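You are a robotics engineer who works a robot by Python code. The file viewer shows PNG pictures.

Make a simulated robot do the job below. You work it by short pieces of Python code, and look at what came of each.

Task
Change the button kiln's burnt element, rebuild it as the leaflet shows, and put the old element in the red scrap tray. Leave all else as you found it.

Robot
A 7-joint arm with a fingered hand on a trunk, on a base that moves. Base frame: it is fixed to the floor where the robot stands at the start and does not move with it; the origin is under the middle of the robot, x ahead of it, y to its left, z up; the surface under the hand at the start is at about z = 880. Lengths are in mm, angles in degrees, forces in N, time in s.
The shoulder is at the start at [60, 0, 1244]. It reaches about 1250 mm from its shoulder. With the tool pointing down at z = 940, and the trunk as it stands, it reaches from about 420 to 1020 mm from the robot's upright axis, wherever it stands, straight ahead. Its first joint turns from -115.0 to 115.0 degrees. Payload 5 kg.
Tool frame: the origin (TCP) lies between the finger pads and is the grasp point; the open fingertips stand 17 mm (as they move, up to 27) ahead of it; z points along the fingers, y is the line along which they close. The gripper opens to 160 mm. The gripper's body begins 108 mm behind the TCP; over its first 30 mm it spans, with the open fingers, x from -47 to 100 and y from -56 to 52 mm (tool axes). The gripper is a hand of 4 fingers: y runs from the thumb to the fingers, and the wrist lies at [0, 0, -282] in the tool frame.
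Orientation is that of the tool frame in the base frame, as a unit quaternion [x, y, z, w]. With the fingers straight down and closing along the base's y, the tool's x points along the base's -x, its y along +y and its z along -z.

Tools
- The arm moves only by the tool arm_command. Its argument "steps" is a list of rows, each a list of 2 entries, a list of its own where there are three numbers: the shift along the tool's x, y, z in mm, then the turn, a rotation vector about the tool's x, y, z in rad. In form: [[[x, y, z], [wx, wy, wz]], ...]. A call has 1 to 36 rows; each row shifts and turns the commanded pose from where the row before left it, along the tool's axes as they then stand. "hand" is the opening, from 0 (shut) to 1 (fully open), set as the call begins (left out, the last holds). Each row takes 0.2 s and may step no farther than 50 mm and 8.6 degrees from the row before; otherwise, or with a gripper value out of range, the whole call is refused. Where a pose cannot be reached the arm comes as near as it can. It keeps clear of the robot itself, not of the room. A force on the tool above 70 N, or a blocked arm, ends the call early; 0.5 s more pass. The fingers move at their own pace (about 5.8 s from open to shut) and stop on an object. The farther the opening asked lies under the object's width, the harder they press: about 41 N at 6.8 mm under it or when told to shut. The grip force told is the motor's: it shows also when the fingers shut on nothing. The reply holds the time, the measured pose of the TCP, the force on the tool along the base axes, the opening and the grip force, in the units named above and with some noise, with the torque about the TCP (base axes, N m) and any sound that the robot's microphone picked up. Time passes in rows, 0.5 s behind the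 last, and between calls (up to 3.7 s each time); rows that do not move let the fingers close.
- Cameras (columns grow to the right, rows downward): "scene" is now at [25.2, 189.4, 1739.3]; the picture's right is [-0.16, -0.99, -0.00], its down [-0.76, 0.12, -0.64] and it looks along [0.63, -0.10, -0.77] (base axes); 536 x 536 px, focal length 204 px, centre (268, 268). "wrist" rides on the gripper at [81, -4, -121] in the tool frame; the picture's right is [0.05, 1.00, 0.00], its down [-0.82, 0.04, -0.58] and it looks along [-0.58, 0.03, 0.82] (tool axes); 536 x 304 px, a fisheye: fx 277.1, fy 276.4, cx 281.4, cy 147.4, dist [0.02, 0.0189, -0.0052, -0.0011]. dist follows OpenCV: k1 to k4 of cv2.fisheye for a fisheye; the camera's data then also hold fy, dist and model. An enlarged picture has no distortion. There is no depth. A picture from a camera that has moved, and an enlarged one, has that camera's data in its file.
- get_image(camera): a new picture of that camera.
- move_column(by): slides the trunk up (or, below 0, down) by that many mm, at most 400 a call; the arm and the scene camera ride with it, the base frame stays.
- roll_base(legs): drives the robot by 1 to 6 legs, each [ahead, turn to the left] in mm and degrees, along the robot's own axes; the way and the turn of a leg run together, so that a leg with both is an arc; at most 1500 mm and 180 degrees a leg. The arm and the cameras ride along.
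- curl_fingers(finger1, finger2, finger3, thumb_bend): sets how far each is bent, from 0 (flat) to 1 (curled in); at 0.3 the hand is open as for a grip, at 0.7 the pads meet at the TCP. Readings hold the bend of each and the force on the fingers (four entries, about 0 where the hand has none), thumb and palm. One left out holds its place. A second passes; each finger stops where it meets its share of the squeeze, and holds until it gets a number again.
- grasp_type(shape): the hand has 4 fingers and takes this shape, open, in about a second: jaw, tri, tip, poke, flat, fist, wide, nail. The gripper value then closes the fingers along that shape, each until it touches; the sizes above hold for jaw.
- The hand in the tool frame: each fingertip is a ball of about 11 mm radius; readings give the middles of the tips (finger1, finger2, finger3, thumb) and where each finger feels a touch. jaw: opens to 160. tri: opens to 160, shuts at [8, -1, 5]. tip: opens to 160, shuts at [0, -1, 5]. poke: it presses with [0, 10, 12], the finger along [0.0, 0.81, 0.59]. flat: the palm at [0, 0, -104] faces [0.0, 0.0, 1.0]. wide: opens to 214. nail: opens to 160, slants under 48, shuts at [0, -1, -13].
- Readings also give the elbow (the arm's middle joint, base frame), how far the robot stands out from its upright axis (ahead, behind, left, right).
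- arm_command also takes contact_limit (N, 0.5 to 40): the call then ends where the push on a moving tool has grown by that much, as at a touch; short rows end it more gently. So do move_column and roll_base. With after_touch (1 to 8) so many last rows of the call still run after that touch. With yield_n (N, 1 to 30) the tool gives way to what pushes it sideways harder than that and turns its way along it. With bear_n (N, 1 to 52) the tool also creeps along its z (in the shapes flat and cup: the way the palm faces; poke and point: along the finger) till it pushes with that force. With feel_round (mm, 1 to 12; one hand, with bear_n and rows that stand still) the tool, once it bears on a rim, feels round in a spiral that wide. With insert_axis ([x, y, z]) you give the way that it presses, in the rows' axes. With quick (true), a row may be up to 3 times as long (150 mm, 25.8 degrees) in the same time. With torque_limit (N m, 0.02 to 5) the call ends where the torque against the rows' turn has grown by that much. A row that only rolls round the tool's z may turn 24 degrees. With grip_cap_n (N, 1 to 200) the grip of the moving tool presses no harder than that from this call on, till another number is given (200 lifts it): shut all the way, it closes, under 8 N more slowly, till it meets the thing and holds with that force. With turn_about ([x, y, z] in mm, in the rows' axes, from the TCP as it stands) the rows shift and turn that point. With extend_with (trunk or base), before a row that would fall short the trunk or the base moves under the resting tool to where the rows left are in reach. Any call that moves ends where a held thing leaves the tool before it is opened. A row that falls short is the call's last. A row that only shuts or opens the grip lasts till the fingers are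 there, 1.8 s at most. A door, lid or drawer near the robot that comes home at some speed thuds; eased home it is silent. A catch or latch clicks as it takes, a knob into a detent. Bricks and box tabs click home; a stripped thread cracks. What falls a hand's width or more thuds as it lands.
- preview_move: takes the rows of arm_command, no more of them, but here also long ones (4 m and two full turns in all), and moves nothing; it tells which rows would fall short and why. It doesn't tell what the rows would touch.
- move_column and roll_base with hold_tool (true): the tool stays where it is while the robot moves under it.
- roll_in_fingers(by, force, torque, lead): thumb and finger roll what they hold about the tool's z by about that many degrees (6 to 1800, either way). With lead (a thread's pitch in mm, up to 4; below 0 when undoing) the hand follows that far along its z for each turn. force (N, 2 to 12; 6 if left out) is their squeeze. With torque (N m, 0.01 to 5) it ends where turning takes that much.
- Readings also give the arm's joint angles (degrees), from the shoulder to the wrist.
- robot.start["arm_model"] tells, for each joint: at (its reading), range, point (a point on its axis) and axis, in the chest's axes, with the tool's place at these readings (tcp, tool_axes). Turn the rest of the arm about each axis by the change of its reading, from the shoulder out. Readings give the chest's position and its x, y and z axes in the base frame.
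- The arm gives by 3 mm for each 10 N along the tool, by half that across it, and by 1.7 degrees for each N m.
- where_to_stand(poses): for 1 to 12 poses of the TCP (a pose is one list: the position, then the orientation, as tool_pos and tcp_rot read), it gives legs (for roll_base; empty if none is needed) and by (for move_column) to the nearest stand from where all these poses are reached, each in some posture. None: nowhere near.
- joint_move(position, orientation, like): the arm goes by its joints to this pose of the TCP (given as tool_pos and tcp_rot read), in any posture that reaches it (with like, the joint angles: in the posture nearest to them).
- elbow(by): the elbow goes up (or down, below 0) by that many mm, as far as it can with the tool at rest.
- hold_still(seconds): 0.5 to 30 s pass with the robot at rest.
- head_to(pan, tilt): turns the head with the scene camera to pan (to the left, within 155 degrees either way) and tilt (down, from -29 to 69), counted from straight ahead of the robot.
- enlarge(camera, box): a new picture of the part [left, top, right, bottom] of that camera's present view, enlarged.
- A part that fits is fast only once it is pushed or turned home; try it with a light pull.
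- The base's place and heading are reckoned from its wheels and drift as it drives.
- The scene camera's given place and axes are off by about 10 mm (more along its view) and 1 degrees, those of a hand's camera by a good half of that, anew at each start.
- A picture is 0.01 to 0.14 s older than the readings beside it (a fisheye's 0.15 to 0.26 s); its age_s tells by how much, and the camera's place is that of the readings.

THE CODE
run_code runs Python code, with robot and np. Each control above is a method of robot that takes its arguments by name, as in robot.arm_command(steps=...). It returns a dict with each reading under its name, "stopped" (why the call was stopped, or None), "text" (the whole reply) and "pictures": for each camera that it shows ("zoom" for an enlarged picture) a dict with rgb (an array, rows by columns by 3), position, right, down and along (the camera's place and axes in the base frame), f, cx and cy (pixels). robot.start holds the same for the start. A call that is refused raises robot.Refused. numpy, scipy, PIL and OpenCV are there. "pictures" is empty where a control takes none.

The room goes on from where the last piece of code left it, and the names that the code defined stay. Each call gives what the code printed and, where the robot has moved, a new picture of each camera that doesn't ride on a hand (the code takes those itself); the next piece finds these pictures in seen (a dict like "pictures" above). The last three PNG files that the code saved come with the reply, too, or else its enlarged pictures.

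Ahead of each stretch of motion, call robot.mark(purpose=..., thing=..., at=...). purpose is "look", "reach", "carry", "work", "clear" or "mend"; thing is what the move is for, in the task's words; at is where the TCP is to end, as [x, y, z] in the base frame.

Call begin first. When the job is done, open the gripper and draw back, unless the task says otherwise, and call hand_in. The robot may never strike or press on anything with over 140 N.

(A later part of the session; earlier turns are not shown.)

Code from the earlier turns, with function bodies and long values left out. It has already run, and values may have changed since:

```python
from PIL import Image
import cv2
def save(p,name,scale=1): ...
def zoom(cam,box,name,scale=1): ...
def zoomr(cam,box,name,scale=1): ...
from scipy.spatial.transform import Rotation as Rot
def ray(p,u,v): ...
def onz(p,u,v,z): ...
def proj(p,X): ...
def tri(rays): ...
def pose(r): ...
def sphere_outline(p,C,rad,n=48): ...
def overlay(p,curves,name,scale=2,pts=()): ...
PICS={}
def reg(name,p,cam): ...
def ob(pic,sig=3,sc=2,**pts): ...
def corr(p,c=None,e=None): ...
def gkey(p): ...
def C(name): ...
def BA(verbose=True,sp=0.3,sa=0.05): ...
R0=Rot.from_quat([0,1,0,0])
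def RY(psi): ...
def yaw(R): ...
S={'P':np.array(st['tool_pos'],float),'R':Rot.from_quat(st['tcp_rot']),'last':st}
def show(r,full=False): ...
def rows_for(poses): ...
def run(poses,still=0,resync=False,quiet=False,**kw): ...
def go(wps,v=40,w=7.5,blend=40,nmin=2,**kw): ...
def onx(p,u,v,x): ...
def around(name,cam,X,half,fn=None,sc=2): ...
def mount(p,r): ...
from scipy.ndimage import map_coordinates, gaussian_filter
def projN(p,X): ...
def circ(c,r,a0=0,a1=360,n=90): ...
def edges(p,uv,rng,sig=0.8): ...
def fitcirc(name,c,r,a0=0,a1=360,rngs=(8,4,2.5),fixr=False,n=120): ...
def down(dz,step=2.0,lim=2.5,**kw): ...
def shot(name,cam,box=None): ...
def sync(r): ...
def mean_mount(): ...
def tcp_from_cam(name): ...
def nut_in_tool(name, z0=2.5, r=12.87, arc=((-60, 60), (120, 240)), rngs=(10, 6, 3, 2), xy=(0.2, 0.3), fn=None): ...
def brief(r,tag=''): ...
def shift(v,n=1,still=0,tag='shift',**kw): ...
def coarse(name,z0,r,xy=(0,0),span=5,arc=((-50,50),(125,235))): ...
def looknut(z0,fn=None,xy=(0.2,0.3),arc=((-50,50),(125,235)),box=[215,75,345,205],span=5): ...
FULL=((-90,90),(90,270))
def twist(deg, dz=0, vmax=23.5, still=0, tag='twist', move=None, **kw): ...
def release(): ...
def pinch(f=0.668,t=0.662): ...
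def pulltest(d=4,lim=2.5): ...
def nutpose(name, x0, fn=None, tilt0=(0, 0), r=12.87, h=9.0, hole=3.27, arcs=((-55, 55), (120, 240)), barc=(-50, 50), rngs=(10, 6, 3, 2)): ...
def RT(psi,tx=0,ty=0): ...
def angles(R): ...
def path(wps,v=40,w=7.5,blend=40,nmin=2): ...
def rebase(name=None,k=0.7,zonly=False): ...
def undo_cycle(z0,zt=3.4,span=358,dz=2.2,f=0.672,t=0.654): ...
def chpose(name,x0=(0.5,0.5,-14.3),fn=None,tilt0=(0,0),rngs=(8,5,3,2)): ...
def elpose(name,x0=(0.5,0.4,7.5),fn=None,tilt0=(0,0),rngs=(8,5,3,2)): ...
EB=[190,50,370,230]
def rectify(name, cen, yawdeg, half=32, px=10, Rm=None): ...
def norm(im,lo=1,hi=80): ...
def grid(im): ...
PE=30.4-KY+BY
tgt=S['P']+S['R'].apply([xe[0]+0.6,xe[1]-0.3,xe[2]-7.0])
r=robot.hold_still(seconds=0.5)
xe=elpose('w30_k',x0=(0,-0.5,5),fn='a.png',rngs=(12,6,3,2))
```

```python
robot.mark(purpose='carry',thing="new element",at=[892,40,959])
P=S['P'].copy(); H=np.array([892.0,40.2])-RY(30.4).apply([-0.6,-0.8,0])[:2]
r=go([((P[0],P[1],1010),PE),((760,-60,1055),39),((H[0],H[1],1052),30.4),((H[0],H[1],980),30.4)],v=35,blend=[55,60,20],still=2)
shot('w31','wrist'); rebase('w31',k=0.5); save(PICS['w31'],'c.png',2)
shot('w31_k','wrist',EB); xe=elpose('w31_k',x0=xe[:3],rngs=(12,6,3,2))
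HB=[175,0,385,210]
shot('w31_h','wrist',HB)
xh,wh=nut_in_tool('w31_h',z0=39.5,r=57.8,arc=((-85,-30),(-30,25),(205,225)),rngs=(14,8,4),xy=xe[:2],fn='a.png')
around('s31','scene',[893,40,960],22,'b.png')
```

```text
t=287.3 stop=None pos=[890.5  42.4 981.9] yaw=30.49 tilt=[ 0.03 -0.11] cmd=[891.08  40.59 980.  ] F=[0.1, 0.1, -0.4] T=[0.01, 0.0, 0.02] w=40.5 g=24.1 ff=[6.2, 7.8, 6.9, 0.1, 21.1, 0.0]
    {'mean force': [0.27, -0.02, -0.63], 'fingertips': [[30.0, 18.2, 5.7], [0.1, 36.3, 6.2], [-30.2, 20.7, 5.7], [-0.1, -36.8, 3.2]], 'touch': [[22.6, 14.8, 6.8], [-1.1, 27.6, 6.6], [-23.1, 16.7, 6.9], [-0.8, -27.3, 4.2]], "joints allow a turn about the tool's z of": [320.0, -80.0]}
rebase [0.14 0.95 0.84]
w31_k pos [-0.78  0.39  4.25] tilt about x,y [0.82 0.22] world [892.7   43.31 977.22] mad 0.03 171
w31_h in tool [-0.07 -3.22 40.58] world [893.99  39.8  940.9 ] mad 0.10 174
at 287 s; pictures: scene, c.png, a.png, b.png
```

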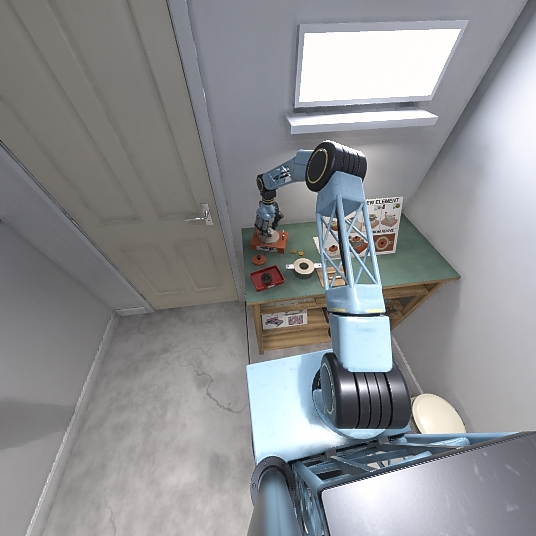

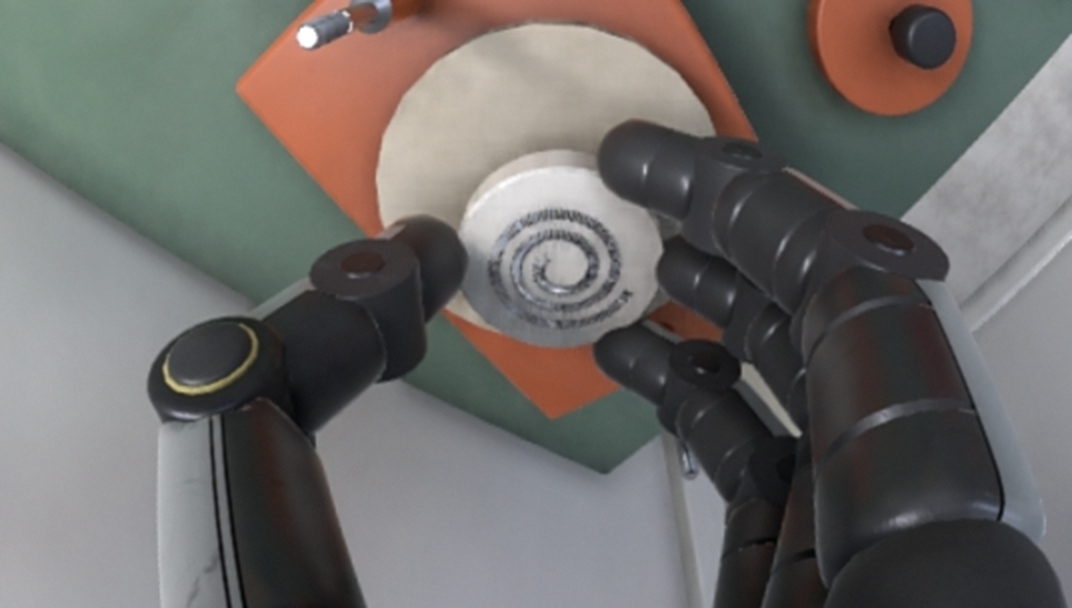

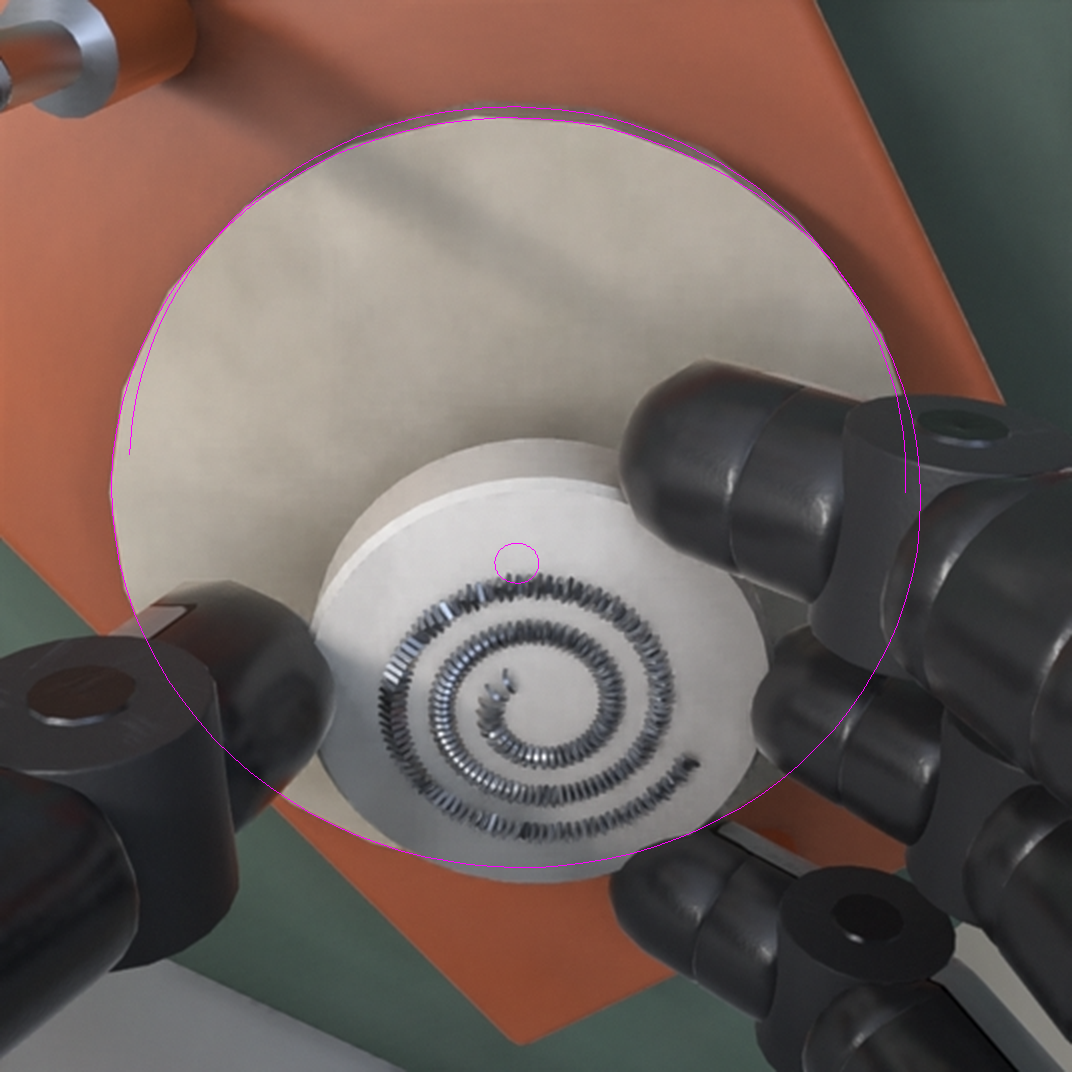

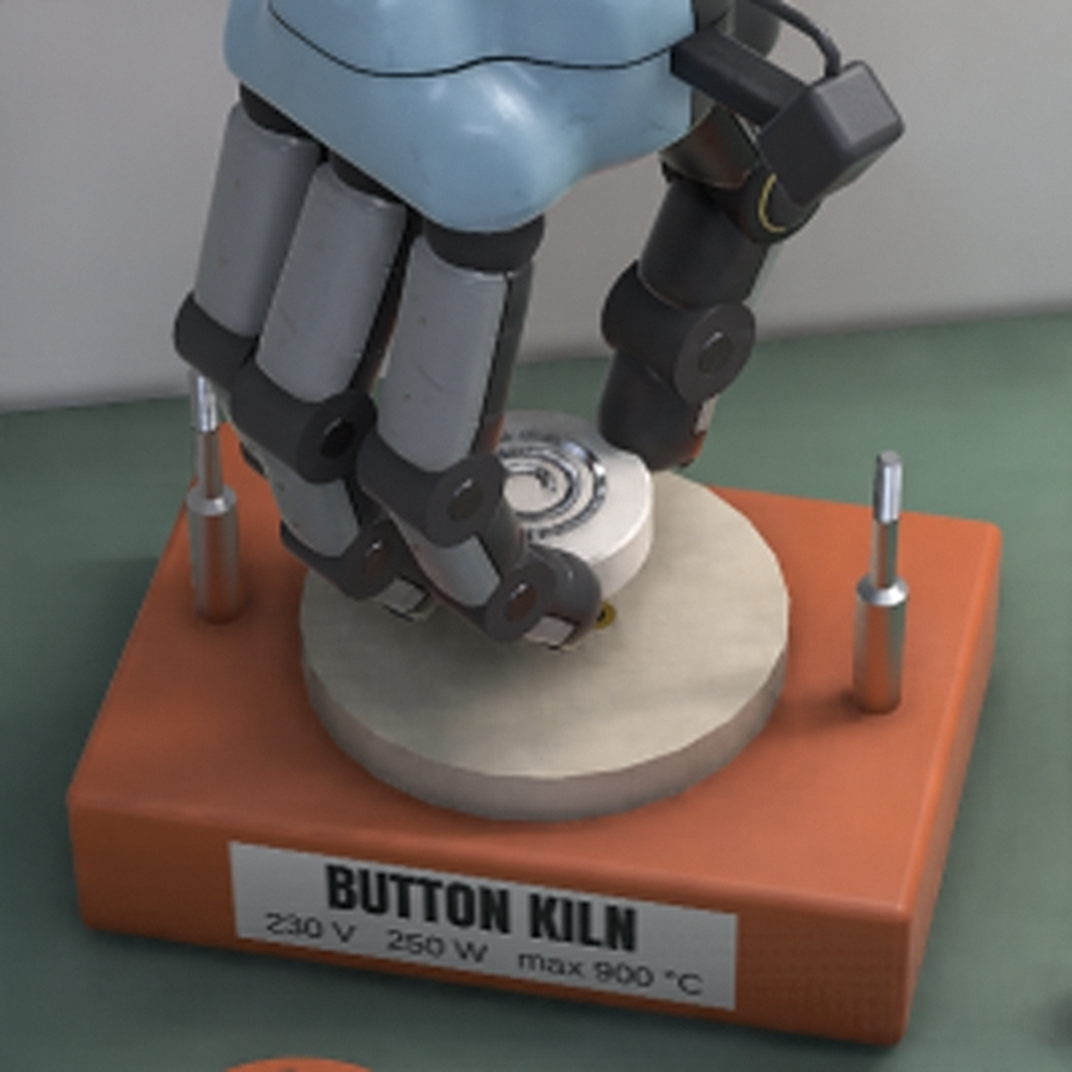

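```python
HARC=((-85,-30),(-30,25),(205,225))
print('ref'); a_,_=nut_in_tool('w20_k',z0=52,r=57.8,arc=HARC,rngs=(14,8,4),xy=(0,1.8)); b_=elpose('w20_k',x0=(0,1.8,38.9),rngs=(6,3,2))
def rect_tool(name,x,px=8):
    P,R=tcp_from_cam(name); T=Rot.from_rotvec(np.radians([x[3],x[4],0]))
    return rectify(name,P+R.apply(x[:3]+T.apply([0,0,-1.5])),-52.85,px=px,Rm=R*T*R0.inv())
xo=elpose('w21_k',x0=(2.1,0.1,4.8),rngs=(4,2))
A=rect_tool('w21_k',xo); B=rect_tool('w31_k',xe)
Image.fromarray(np.hstack([grid(norm(A)),grid(norm(B))])).save('a.png')
def dark(im):
    g=im.mean(2); bg=cv2.morphologyEx(g.astype(np.float32),cv2.MORPH_CLOSE,cv2.getStructuringElement(cv2.MORPH_ELLIPSE,(41,41))); return gaussian_filter((g/bg<0.72).astype(float),2)
def relyaw(A,B):
    a,b=dark(A),dark(B); n=a.shape[0]; Y,X=np.mgrid[:n,:n]-n/2; m=(np.hypot(X,Y)<24*8)&~((X>-30)&(Y>0)&(np.hypot(X,Y)>13*8))
    best=[]
    for ang in np.arange(-6,6.1,.25):
        e=1e9
        for dx in range(-4,5,2):
            for dy in range(-4,5,2):
                M=cv2.getRotationMatrix2D((n/2-.5,n/2-.5),ang,1); M[:,2]+=(dx,dy); e=min(e,((cv2.warpAffine(b,M,(n,n))-a)[m]**2).mean())
        best.append((e,ang))
    return min(best)[1]
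dy=relyaw(A,B); print('turn new by',dy)
```

```text
ref
w20_k in tool [-0.26  1.98 51.65] world [891.47  40.61 939.58] mad 0.09 161
w20_k pos [ 0.16  1.87 38.61] tilt about x,y [ 0.02 -0.04] world [891.18  40.33 952.62] mad 0.02 195
w21_k pos [2.12 0.13 4.81] tilt about x,y [-0.03  0.37] world [891.2   40.33 954.33] mad 0.05 196
turn new by 0.25
at 287 s; pictures: a.png
```

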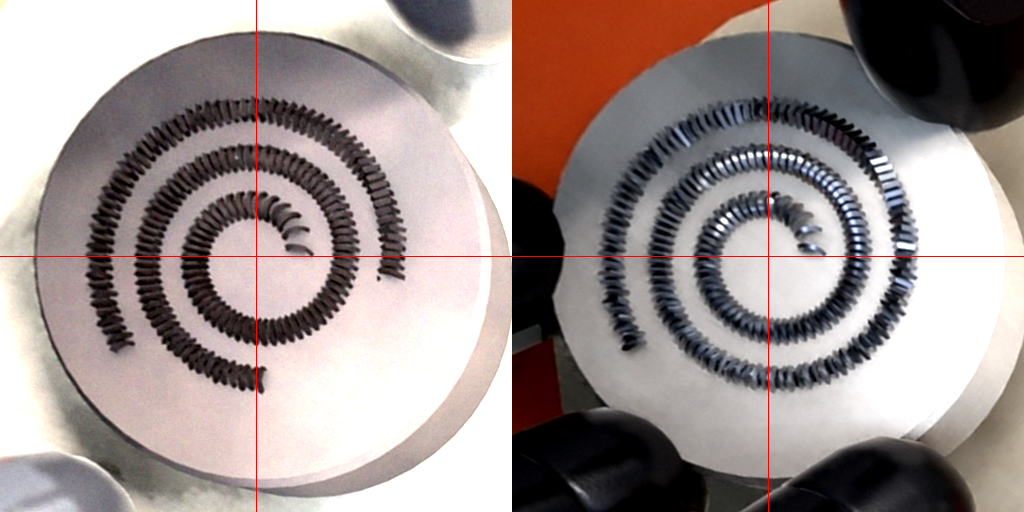

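```python
def el_err(tag,zh):
    global xe
    shot(tag+'_k','wrist',EB); xe=elpose(tag+'_k',x0=xe[:3],rngs=(10,6,3,2),fn='b.png')
    shot(tag+'_h','wrist',HB); xh,wh=nut_in_tool(tag+'_h',z0=zh,r=57.8,arc=HARC,rngs=(16,8,4),xy=xe[:2],fn='a.png')
    want=xe[:2]-[0.5,0]+np.radians([xe[4],-xe[3]])*20
    e=xh[:2]-want; gap=xh[2]-xe[2]-13.3; print('err',e,'gap to seat',gap); return e,gap,xh
r=shift([1.1,-3.2,7.5],n=3,still=1)
e,gap,xh=el_err('w32',33)
```

```text
shift t=288.2 stop=None pos=[892.2  37.8 972.6] yaw=30.5 F=[-0.1, 0.7, -0.7] T=[-0.02, 0.02, -0.01] w=40.5 g=24.1 tips=[0.1, 36.3, 6.2],[-0.1, -36.8, 3.2] touch=[[22.5, 13.9, 6.6], [-1.4, 27.8, 7.4], [-24.1, 16.8, 7.1], [-1.2, -28.4, 4.0]] {}
w32_k pos [-0.81  0.39  4.35] tilt about x,y [0.9  0.24] world [891.65  40.32 968.15] mad 0.04 169
w32_h in tool [-1.45 -1.   34.94] world [892.89  39.45 937.55] mad 0.11 180
err [-0.22 -1.07] gap to seat 17.294182120239228
at 288 s; pictures: scene, b.png, a.png
```

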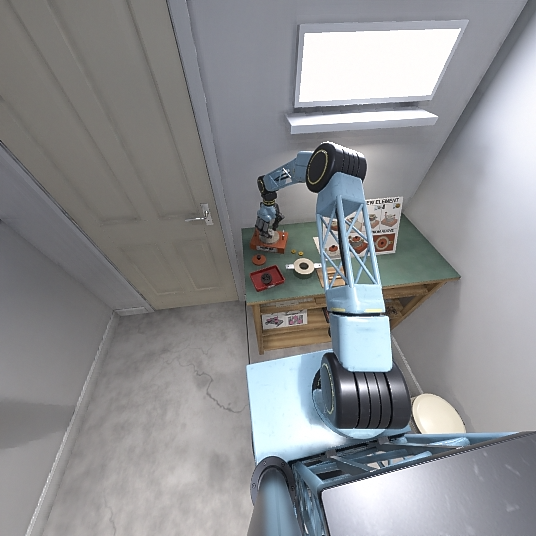

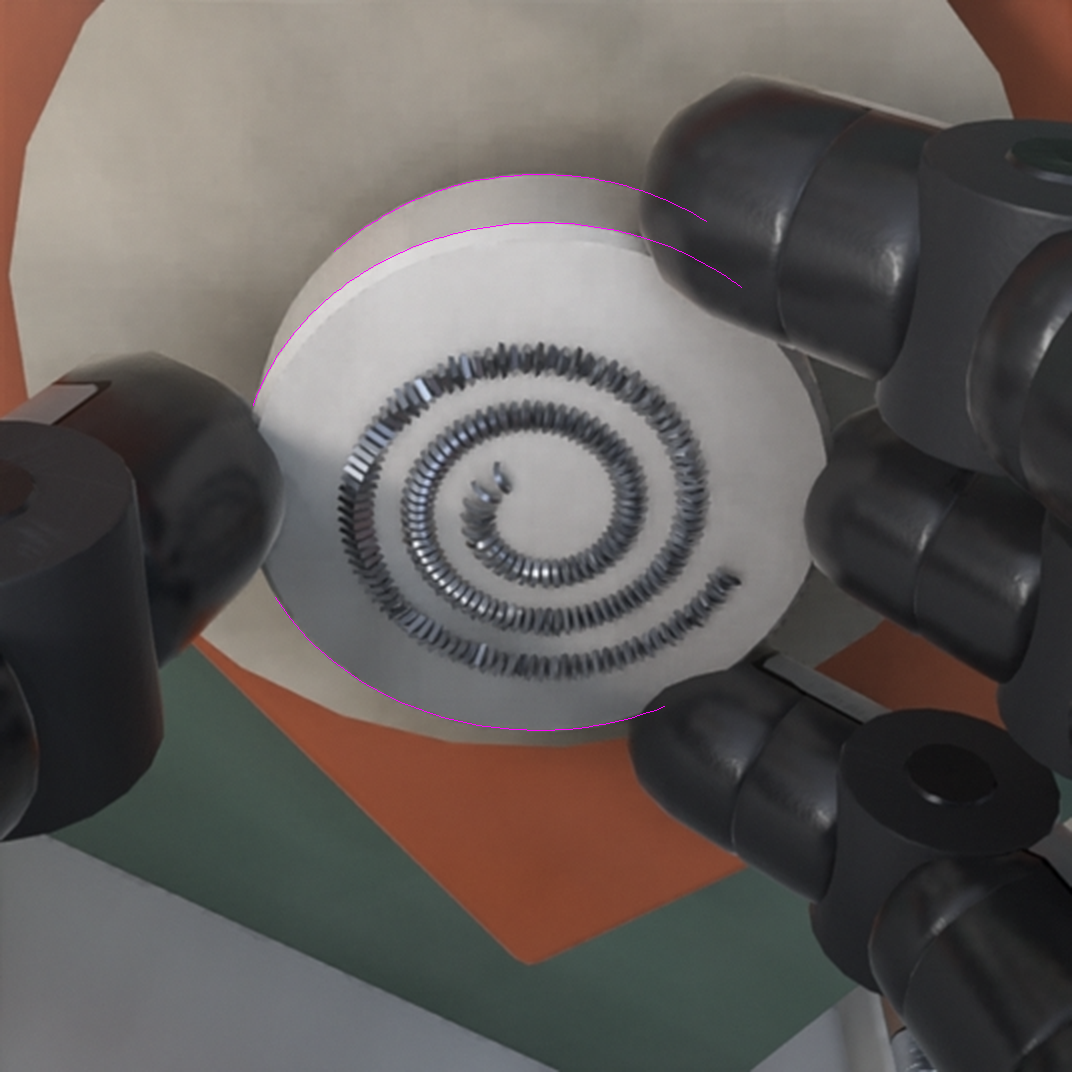

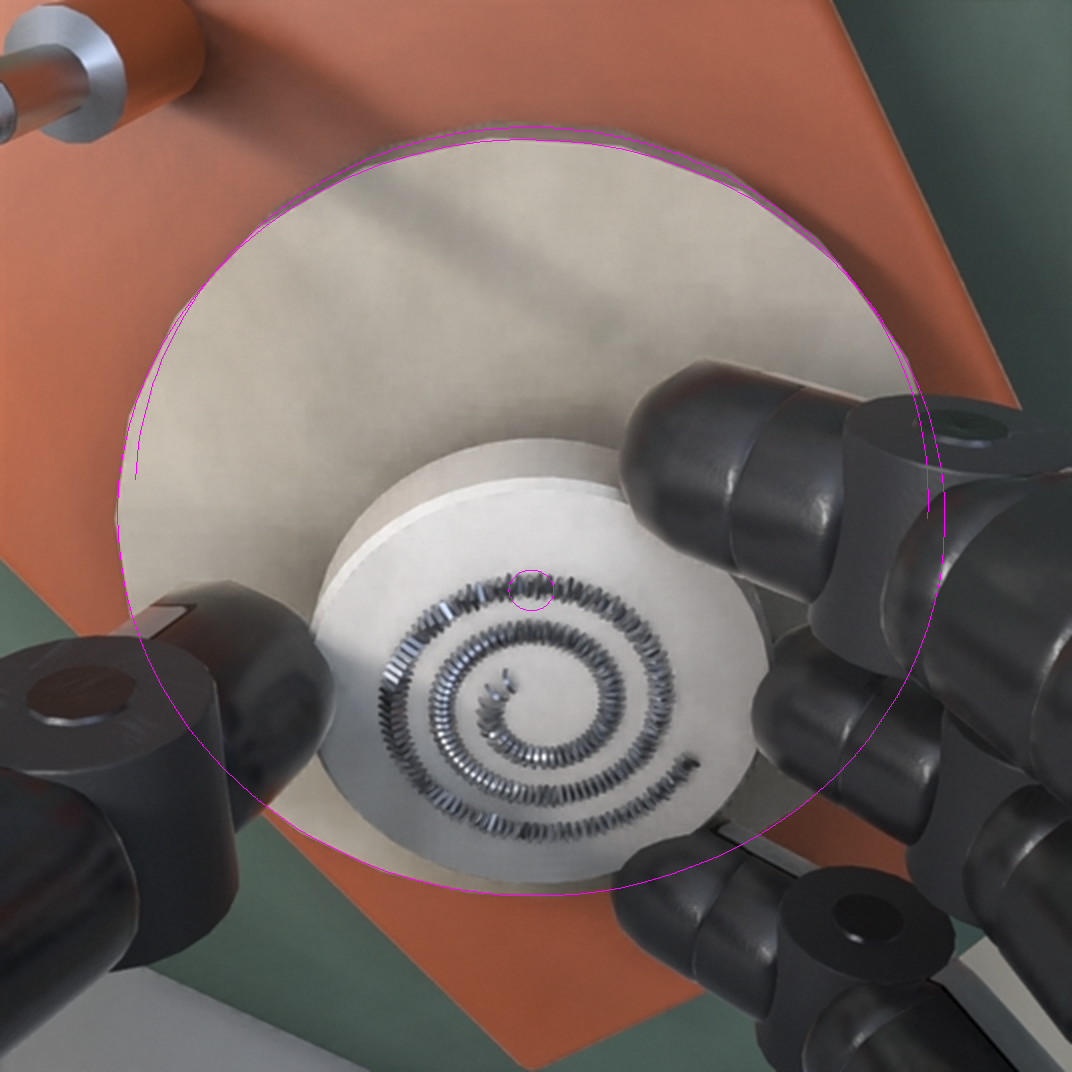

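```python
P=S['P']+S['R'].apply([-0.15,-0.8,1.5])
r=run([(P+[0,0,-1.2*i],S['R']) for i in range(9)],contact_limit=4,quiet=True); brief(r,'feed')
e,gap,xh=el_err('w33',34.9-(973.3-S['P'][2]))
```

```text
feed t=290.4 stop=None pos=[892.3  37.4 961.8] yaw=30.5 F=[-1.0, 1.9, -0.4] T=[0.02, 0.03, -0.01] w=40.5 g=23.9 tips=[0.1, 36.3, 6.2],[-0.1, -36.8, 3.2] touch=[[23.8, 13.9, 7.0], [-1.3, 28.1, 7.5], [-23.4, 17.3, 7.0], [-0.7, -27.3, 3.6]] {}
w33_k pos [-0.75  0.41  4.25] tilt about x,y [0.93 0.46] world [892.56  38.45 956.8 ] mad 0.04 164
w33_h in tool [-0.93  0.59 23.23] world [892.62  38.69 937.81] mad 0.10 180
err [0.16 0.51] gap to seat 5.6823369165575635
at 290 s; pictures: scene, b.png, a.png
```

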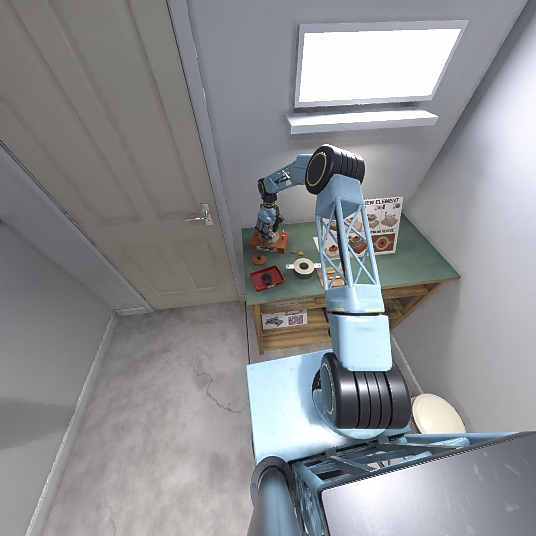

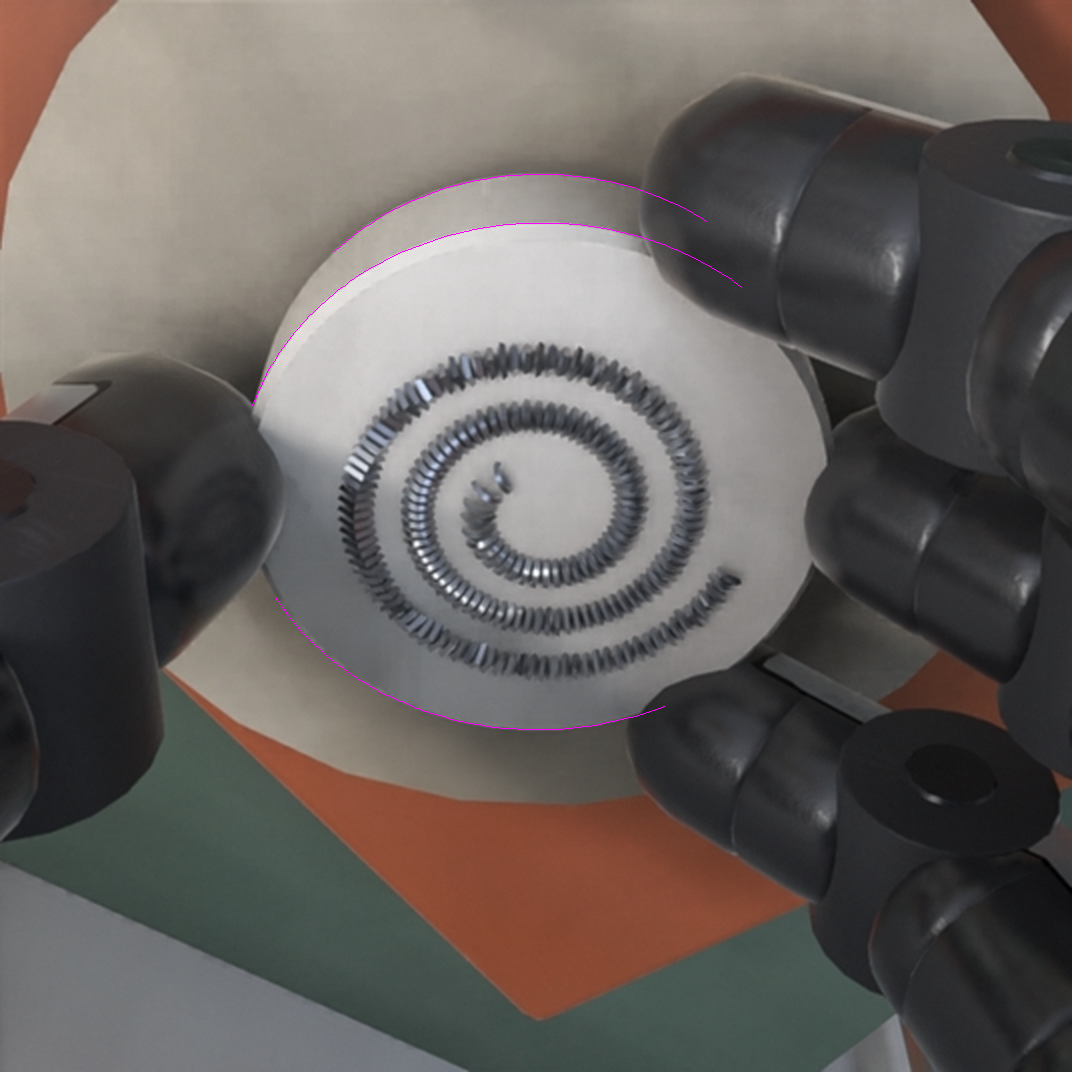

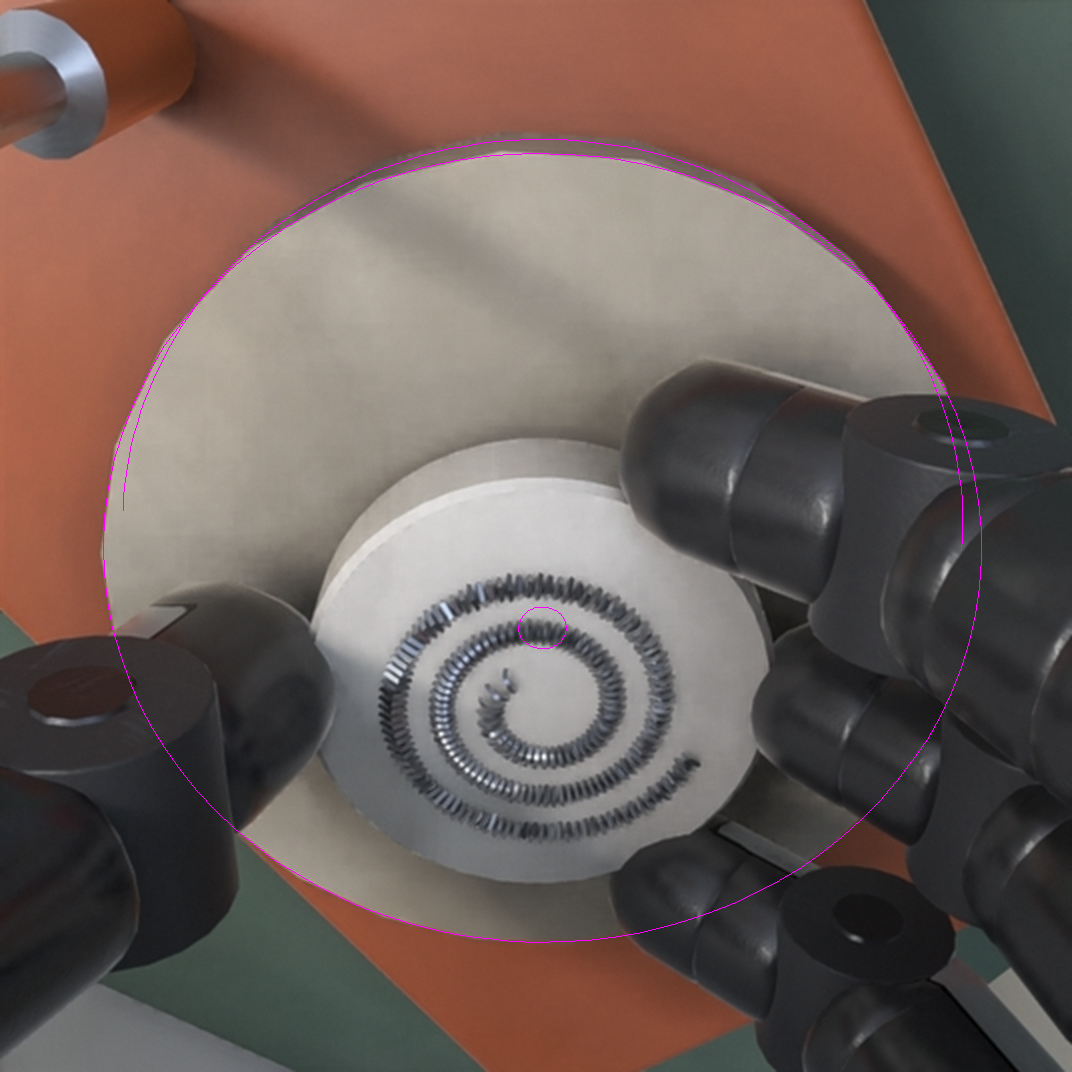

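```python
robot.mark(purpose='work',thing="new element",at=[892,39,957])
P=S['P']+S['R'].apply([0.05,0.35,0.8])
r=run([(P+[0,0,-0.9*i],S['R']) for i in range(12)],still=2,contact_limit=20,quiet=True); brief(r,'press'); print(r['finger forces'],r['fingertips'],r['text'][-120:])
e,gap,xh=el_err('w34',18.5)
```

```text
press t=293.3 stop=None pos=[893.4  39.2 958.2] yaw=30.5 F=[-1.14, 1.03, 15.07] T=[0.1, 0.32, -0.05] w=40.3 g=23.8 tips=[0.1, 36.3, 6.2],[-0.1, -36.8, 3.2] touch=[[26.6, 15.0, 12.2], [-0.9, 29.4, 7.7], [-23.4, 17.7, 6.9], [-1.0, -29.1, 5.7]] {'heard': 'snap'}
[14.1, 9.5, 7.4, 0.0, 24.0, 0.0] [[29.9, 17.1, 5.6], [0.1, 36.3, 6.2], [-30.2, 20.7, 5.7], [-0.1, -36.8, 3.2]]  axes: [[1.0, 0.0001, 0.0008], [-0.0001, 1.0, -0.0001], [-0.0008, 0.0001, 1.0]]
head pan, tilt: [-9.2, 50.4]
heard: snap
w34_k pos [-0.93  0.14  4.25] tilt about x,y [0.51 0.31] world [892.81  39.98 953.7 ] mad 0.03 168
w34_h in tool [-1.52  0.11 17.66] world [893.31  40.28 940.29] mad 0.11 180
err [-0.21  0.15] gap to seat 0.10721999773240753
at 293 s; pictures: scene, b.png, a.png
```

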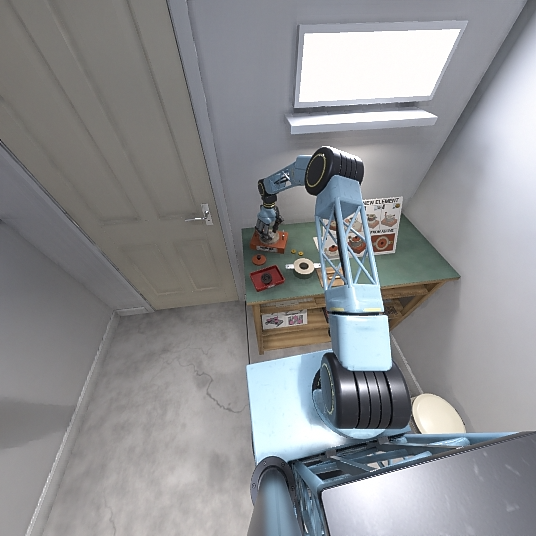

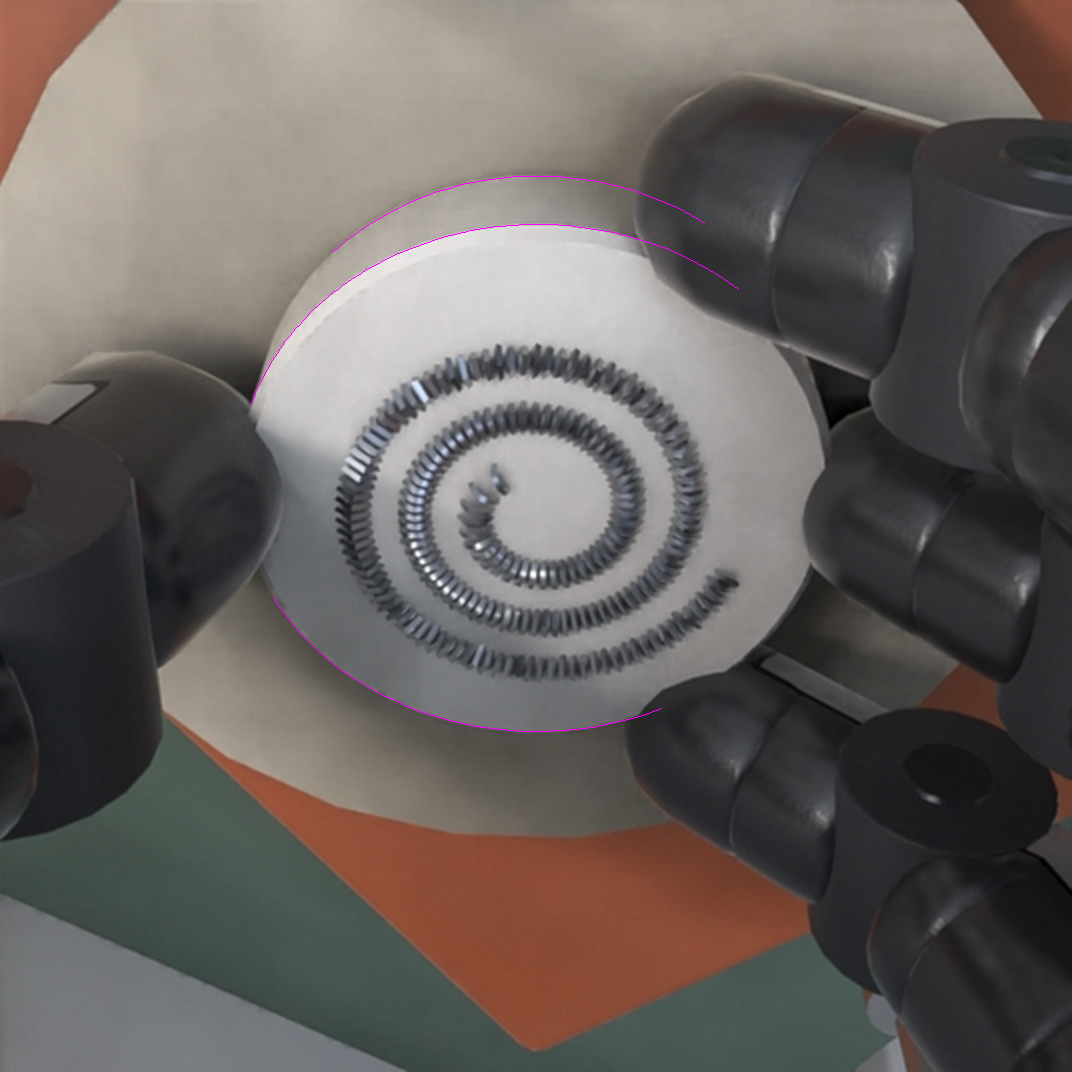

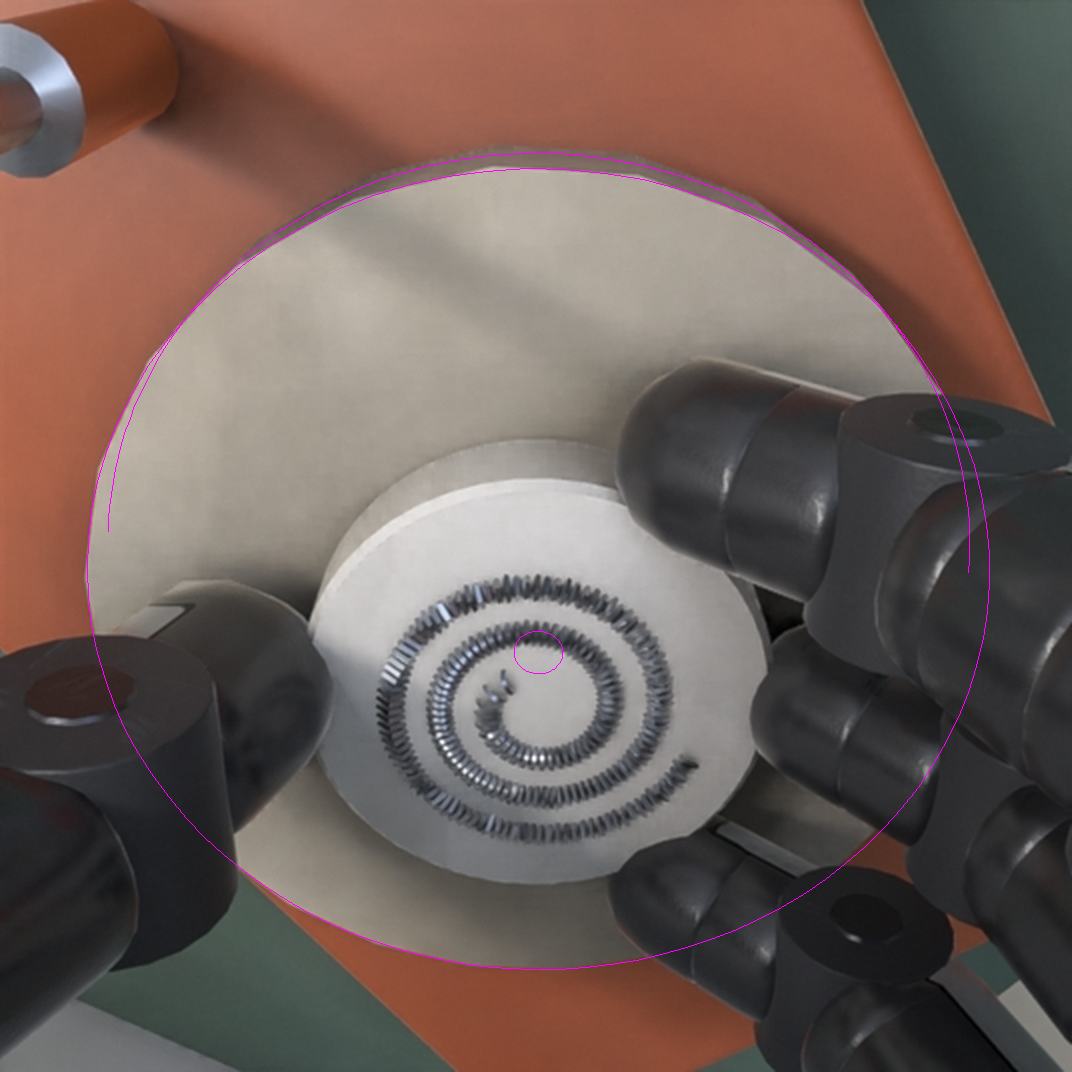

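```python
r=shift([0,0,-4.5],n=3,still=3,tag='ease'); print(r.get('heard'))
for i in range(3):
    Fz=r['mean force'][2]
    if Fz<-1.8 or r.get('heard'): break
    r=shift([0,0,-min(1.0,max(0.4,(Fz+2.6)*0.3))],still=3,tag='pull')
e,gap,xh=el_err('w35',18.2)
```

```text
ease t=294.6 stop=None pos=[893.4  39.3 958.3] yaw=30.5 F=[-0.57, 0.39, 7.34] T=[0.11, 0.21, -0.01] w=40.3 g=23.9 tips=[0.1, 36.3, 6.2],[-0.1, -36.8, 3.2] touch=[[24.7, 13.5, 10.6], [-1.3, 27.4, 6.4], [-24.4, 17.0, 7.1], [-0.7, -27.7, 4.2]] {}
None
pull t=295.5 stop=None pos=[893.4  39.3 958.4] yaw=30.5 F=[-0.53, 0.11, 4.76] T=[0.05, 0.2, -0.02] w=40.3 g=23.5 tips=[0.1, 36.3, 6.2],[-0.1, -36.8, 3.2] touch=[[25.0, 14.1, 10.0], [-1.4, 27.8, 7.3], [-23.9, 17.4, 6.9], [-0.4, -27.6, 4.0]] {}
pull t=296.4 stop=None pos=[893.4  39.2 958.5] yaw=30.5 F=[-0.37, 0.08, 2.85] T=[0.05, 0.19, 0.02] w=40.2 g=23.6 tips=[0.1, 36.3, 6.2],[-0.1, -36.8, 3.2] touch=[[24.1, 14.2, 9.2], [0.0, 28.2, 6.1], [-23.9, 16.6, 7.4], [-1.1, -28.3, 4.6]] {}
pull t=297.3 stop=None pos=[893.4  39.2 958.5] yaw=30.5 F=[-0.03, -0.07, 0.6] T=[0.05, 0.09, 0.04] w=40.2 g=24.2 tips=[0.1, 36.3, 6.2],[-0.1, -36.8, 3.2] touch=[[23.2, 14.4, 9.2], [-1.1, 28.5, 7.1], [-24.1, 16.7, 6.4], [-1.2, -28.1, 4.6]] {}
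w35_k pos [-0.89  0.17  4.5 ] tilt about x,y [0.44 0.33] world [892.71  39.94 953.76] mad 0.04 168
w35_h in tool [-1.51  0.16 18.  ] world [893.24  40.26 940.25] mad 0.11 180
err [-0.24  0.14] gap to seat 0.2025449223881033
at 297 s; pictures: scene, b.png, a.png
```

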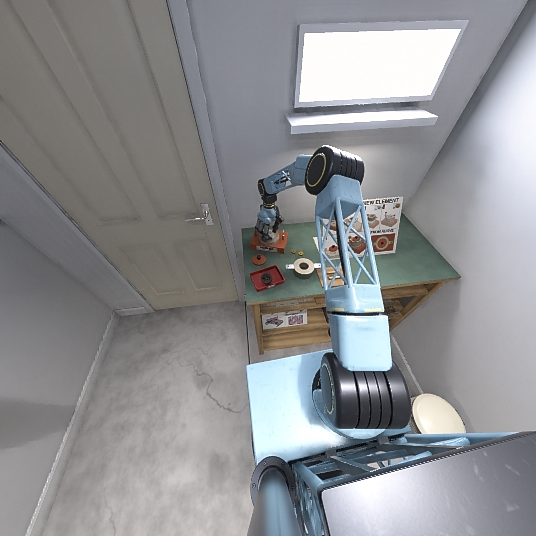

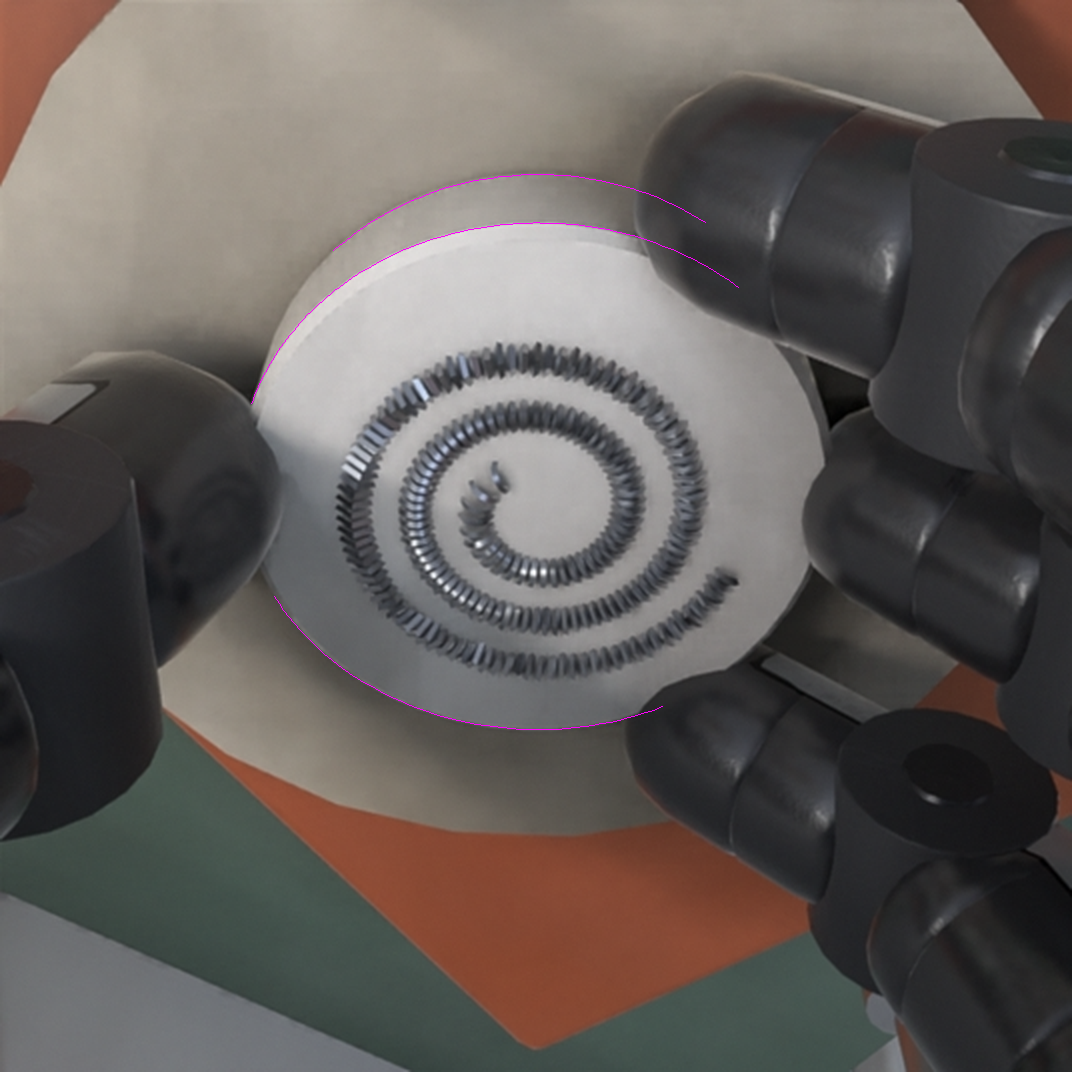

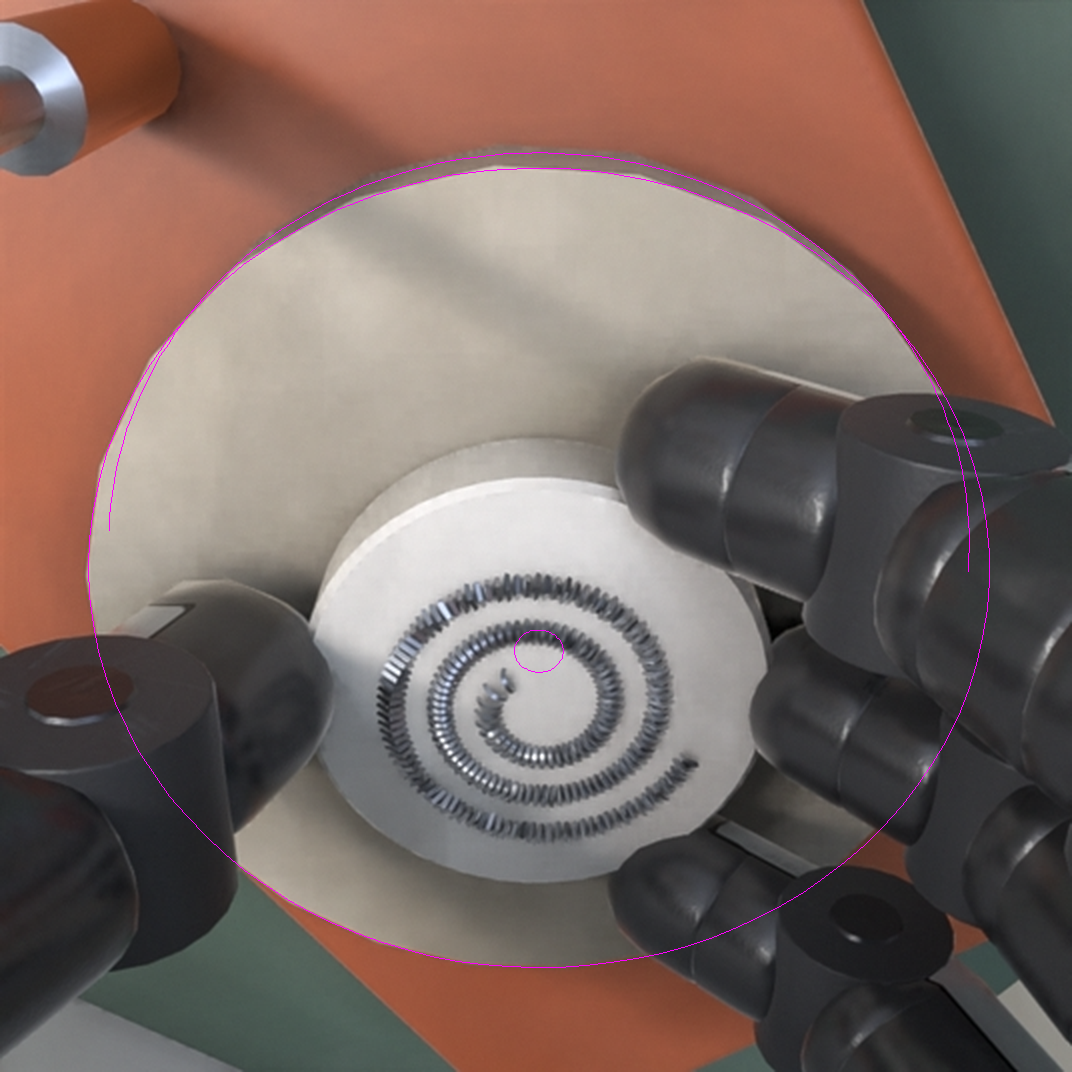

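```python
r=shift([0,0,-1.7],still=3,tag='pull'); print(r.get('heard'))
e,gap,xh=el_err('w36',18.5)
```

```text
pull t=298.2 stop=None pos=[892.9  39.  958.8] yaw=30.5 F=[-0.08, -0.06, -3.65] T=[0.06, 0.18, -0.02] w=40.2 g=23.8 tips=[0.1, 36.3, 6.2],[-0.1, -36.8, 3.2] touch=[[23.6, 13.2, 8.1], [-1.8, 28.6, 7.4], [-24.1, 18.3, 6.7], [-1.0, -28.1, 4.6]] {}
None
w36_k pos [-0.92  0.14  4.82] tilt about x,y [0.4  0.29] world [890.38  38.8  954.92] mad 0.03 169
w36_h in tool [-1.51  0.15 18.25] world [890.84  39.12 941.48] mad 0.10 180
err [-0.19  0.15] gap to seat 0.13576335108322723
at 298 s; pictures: scene, b.png, a.png
```

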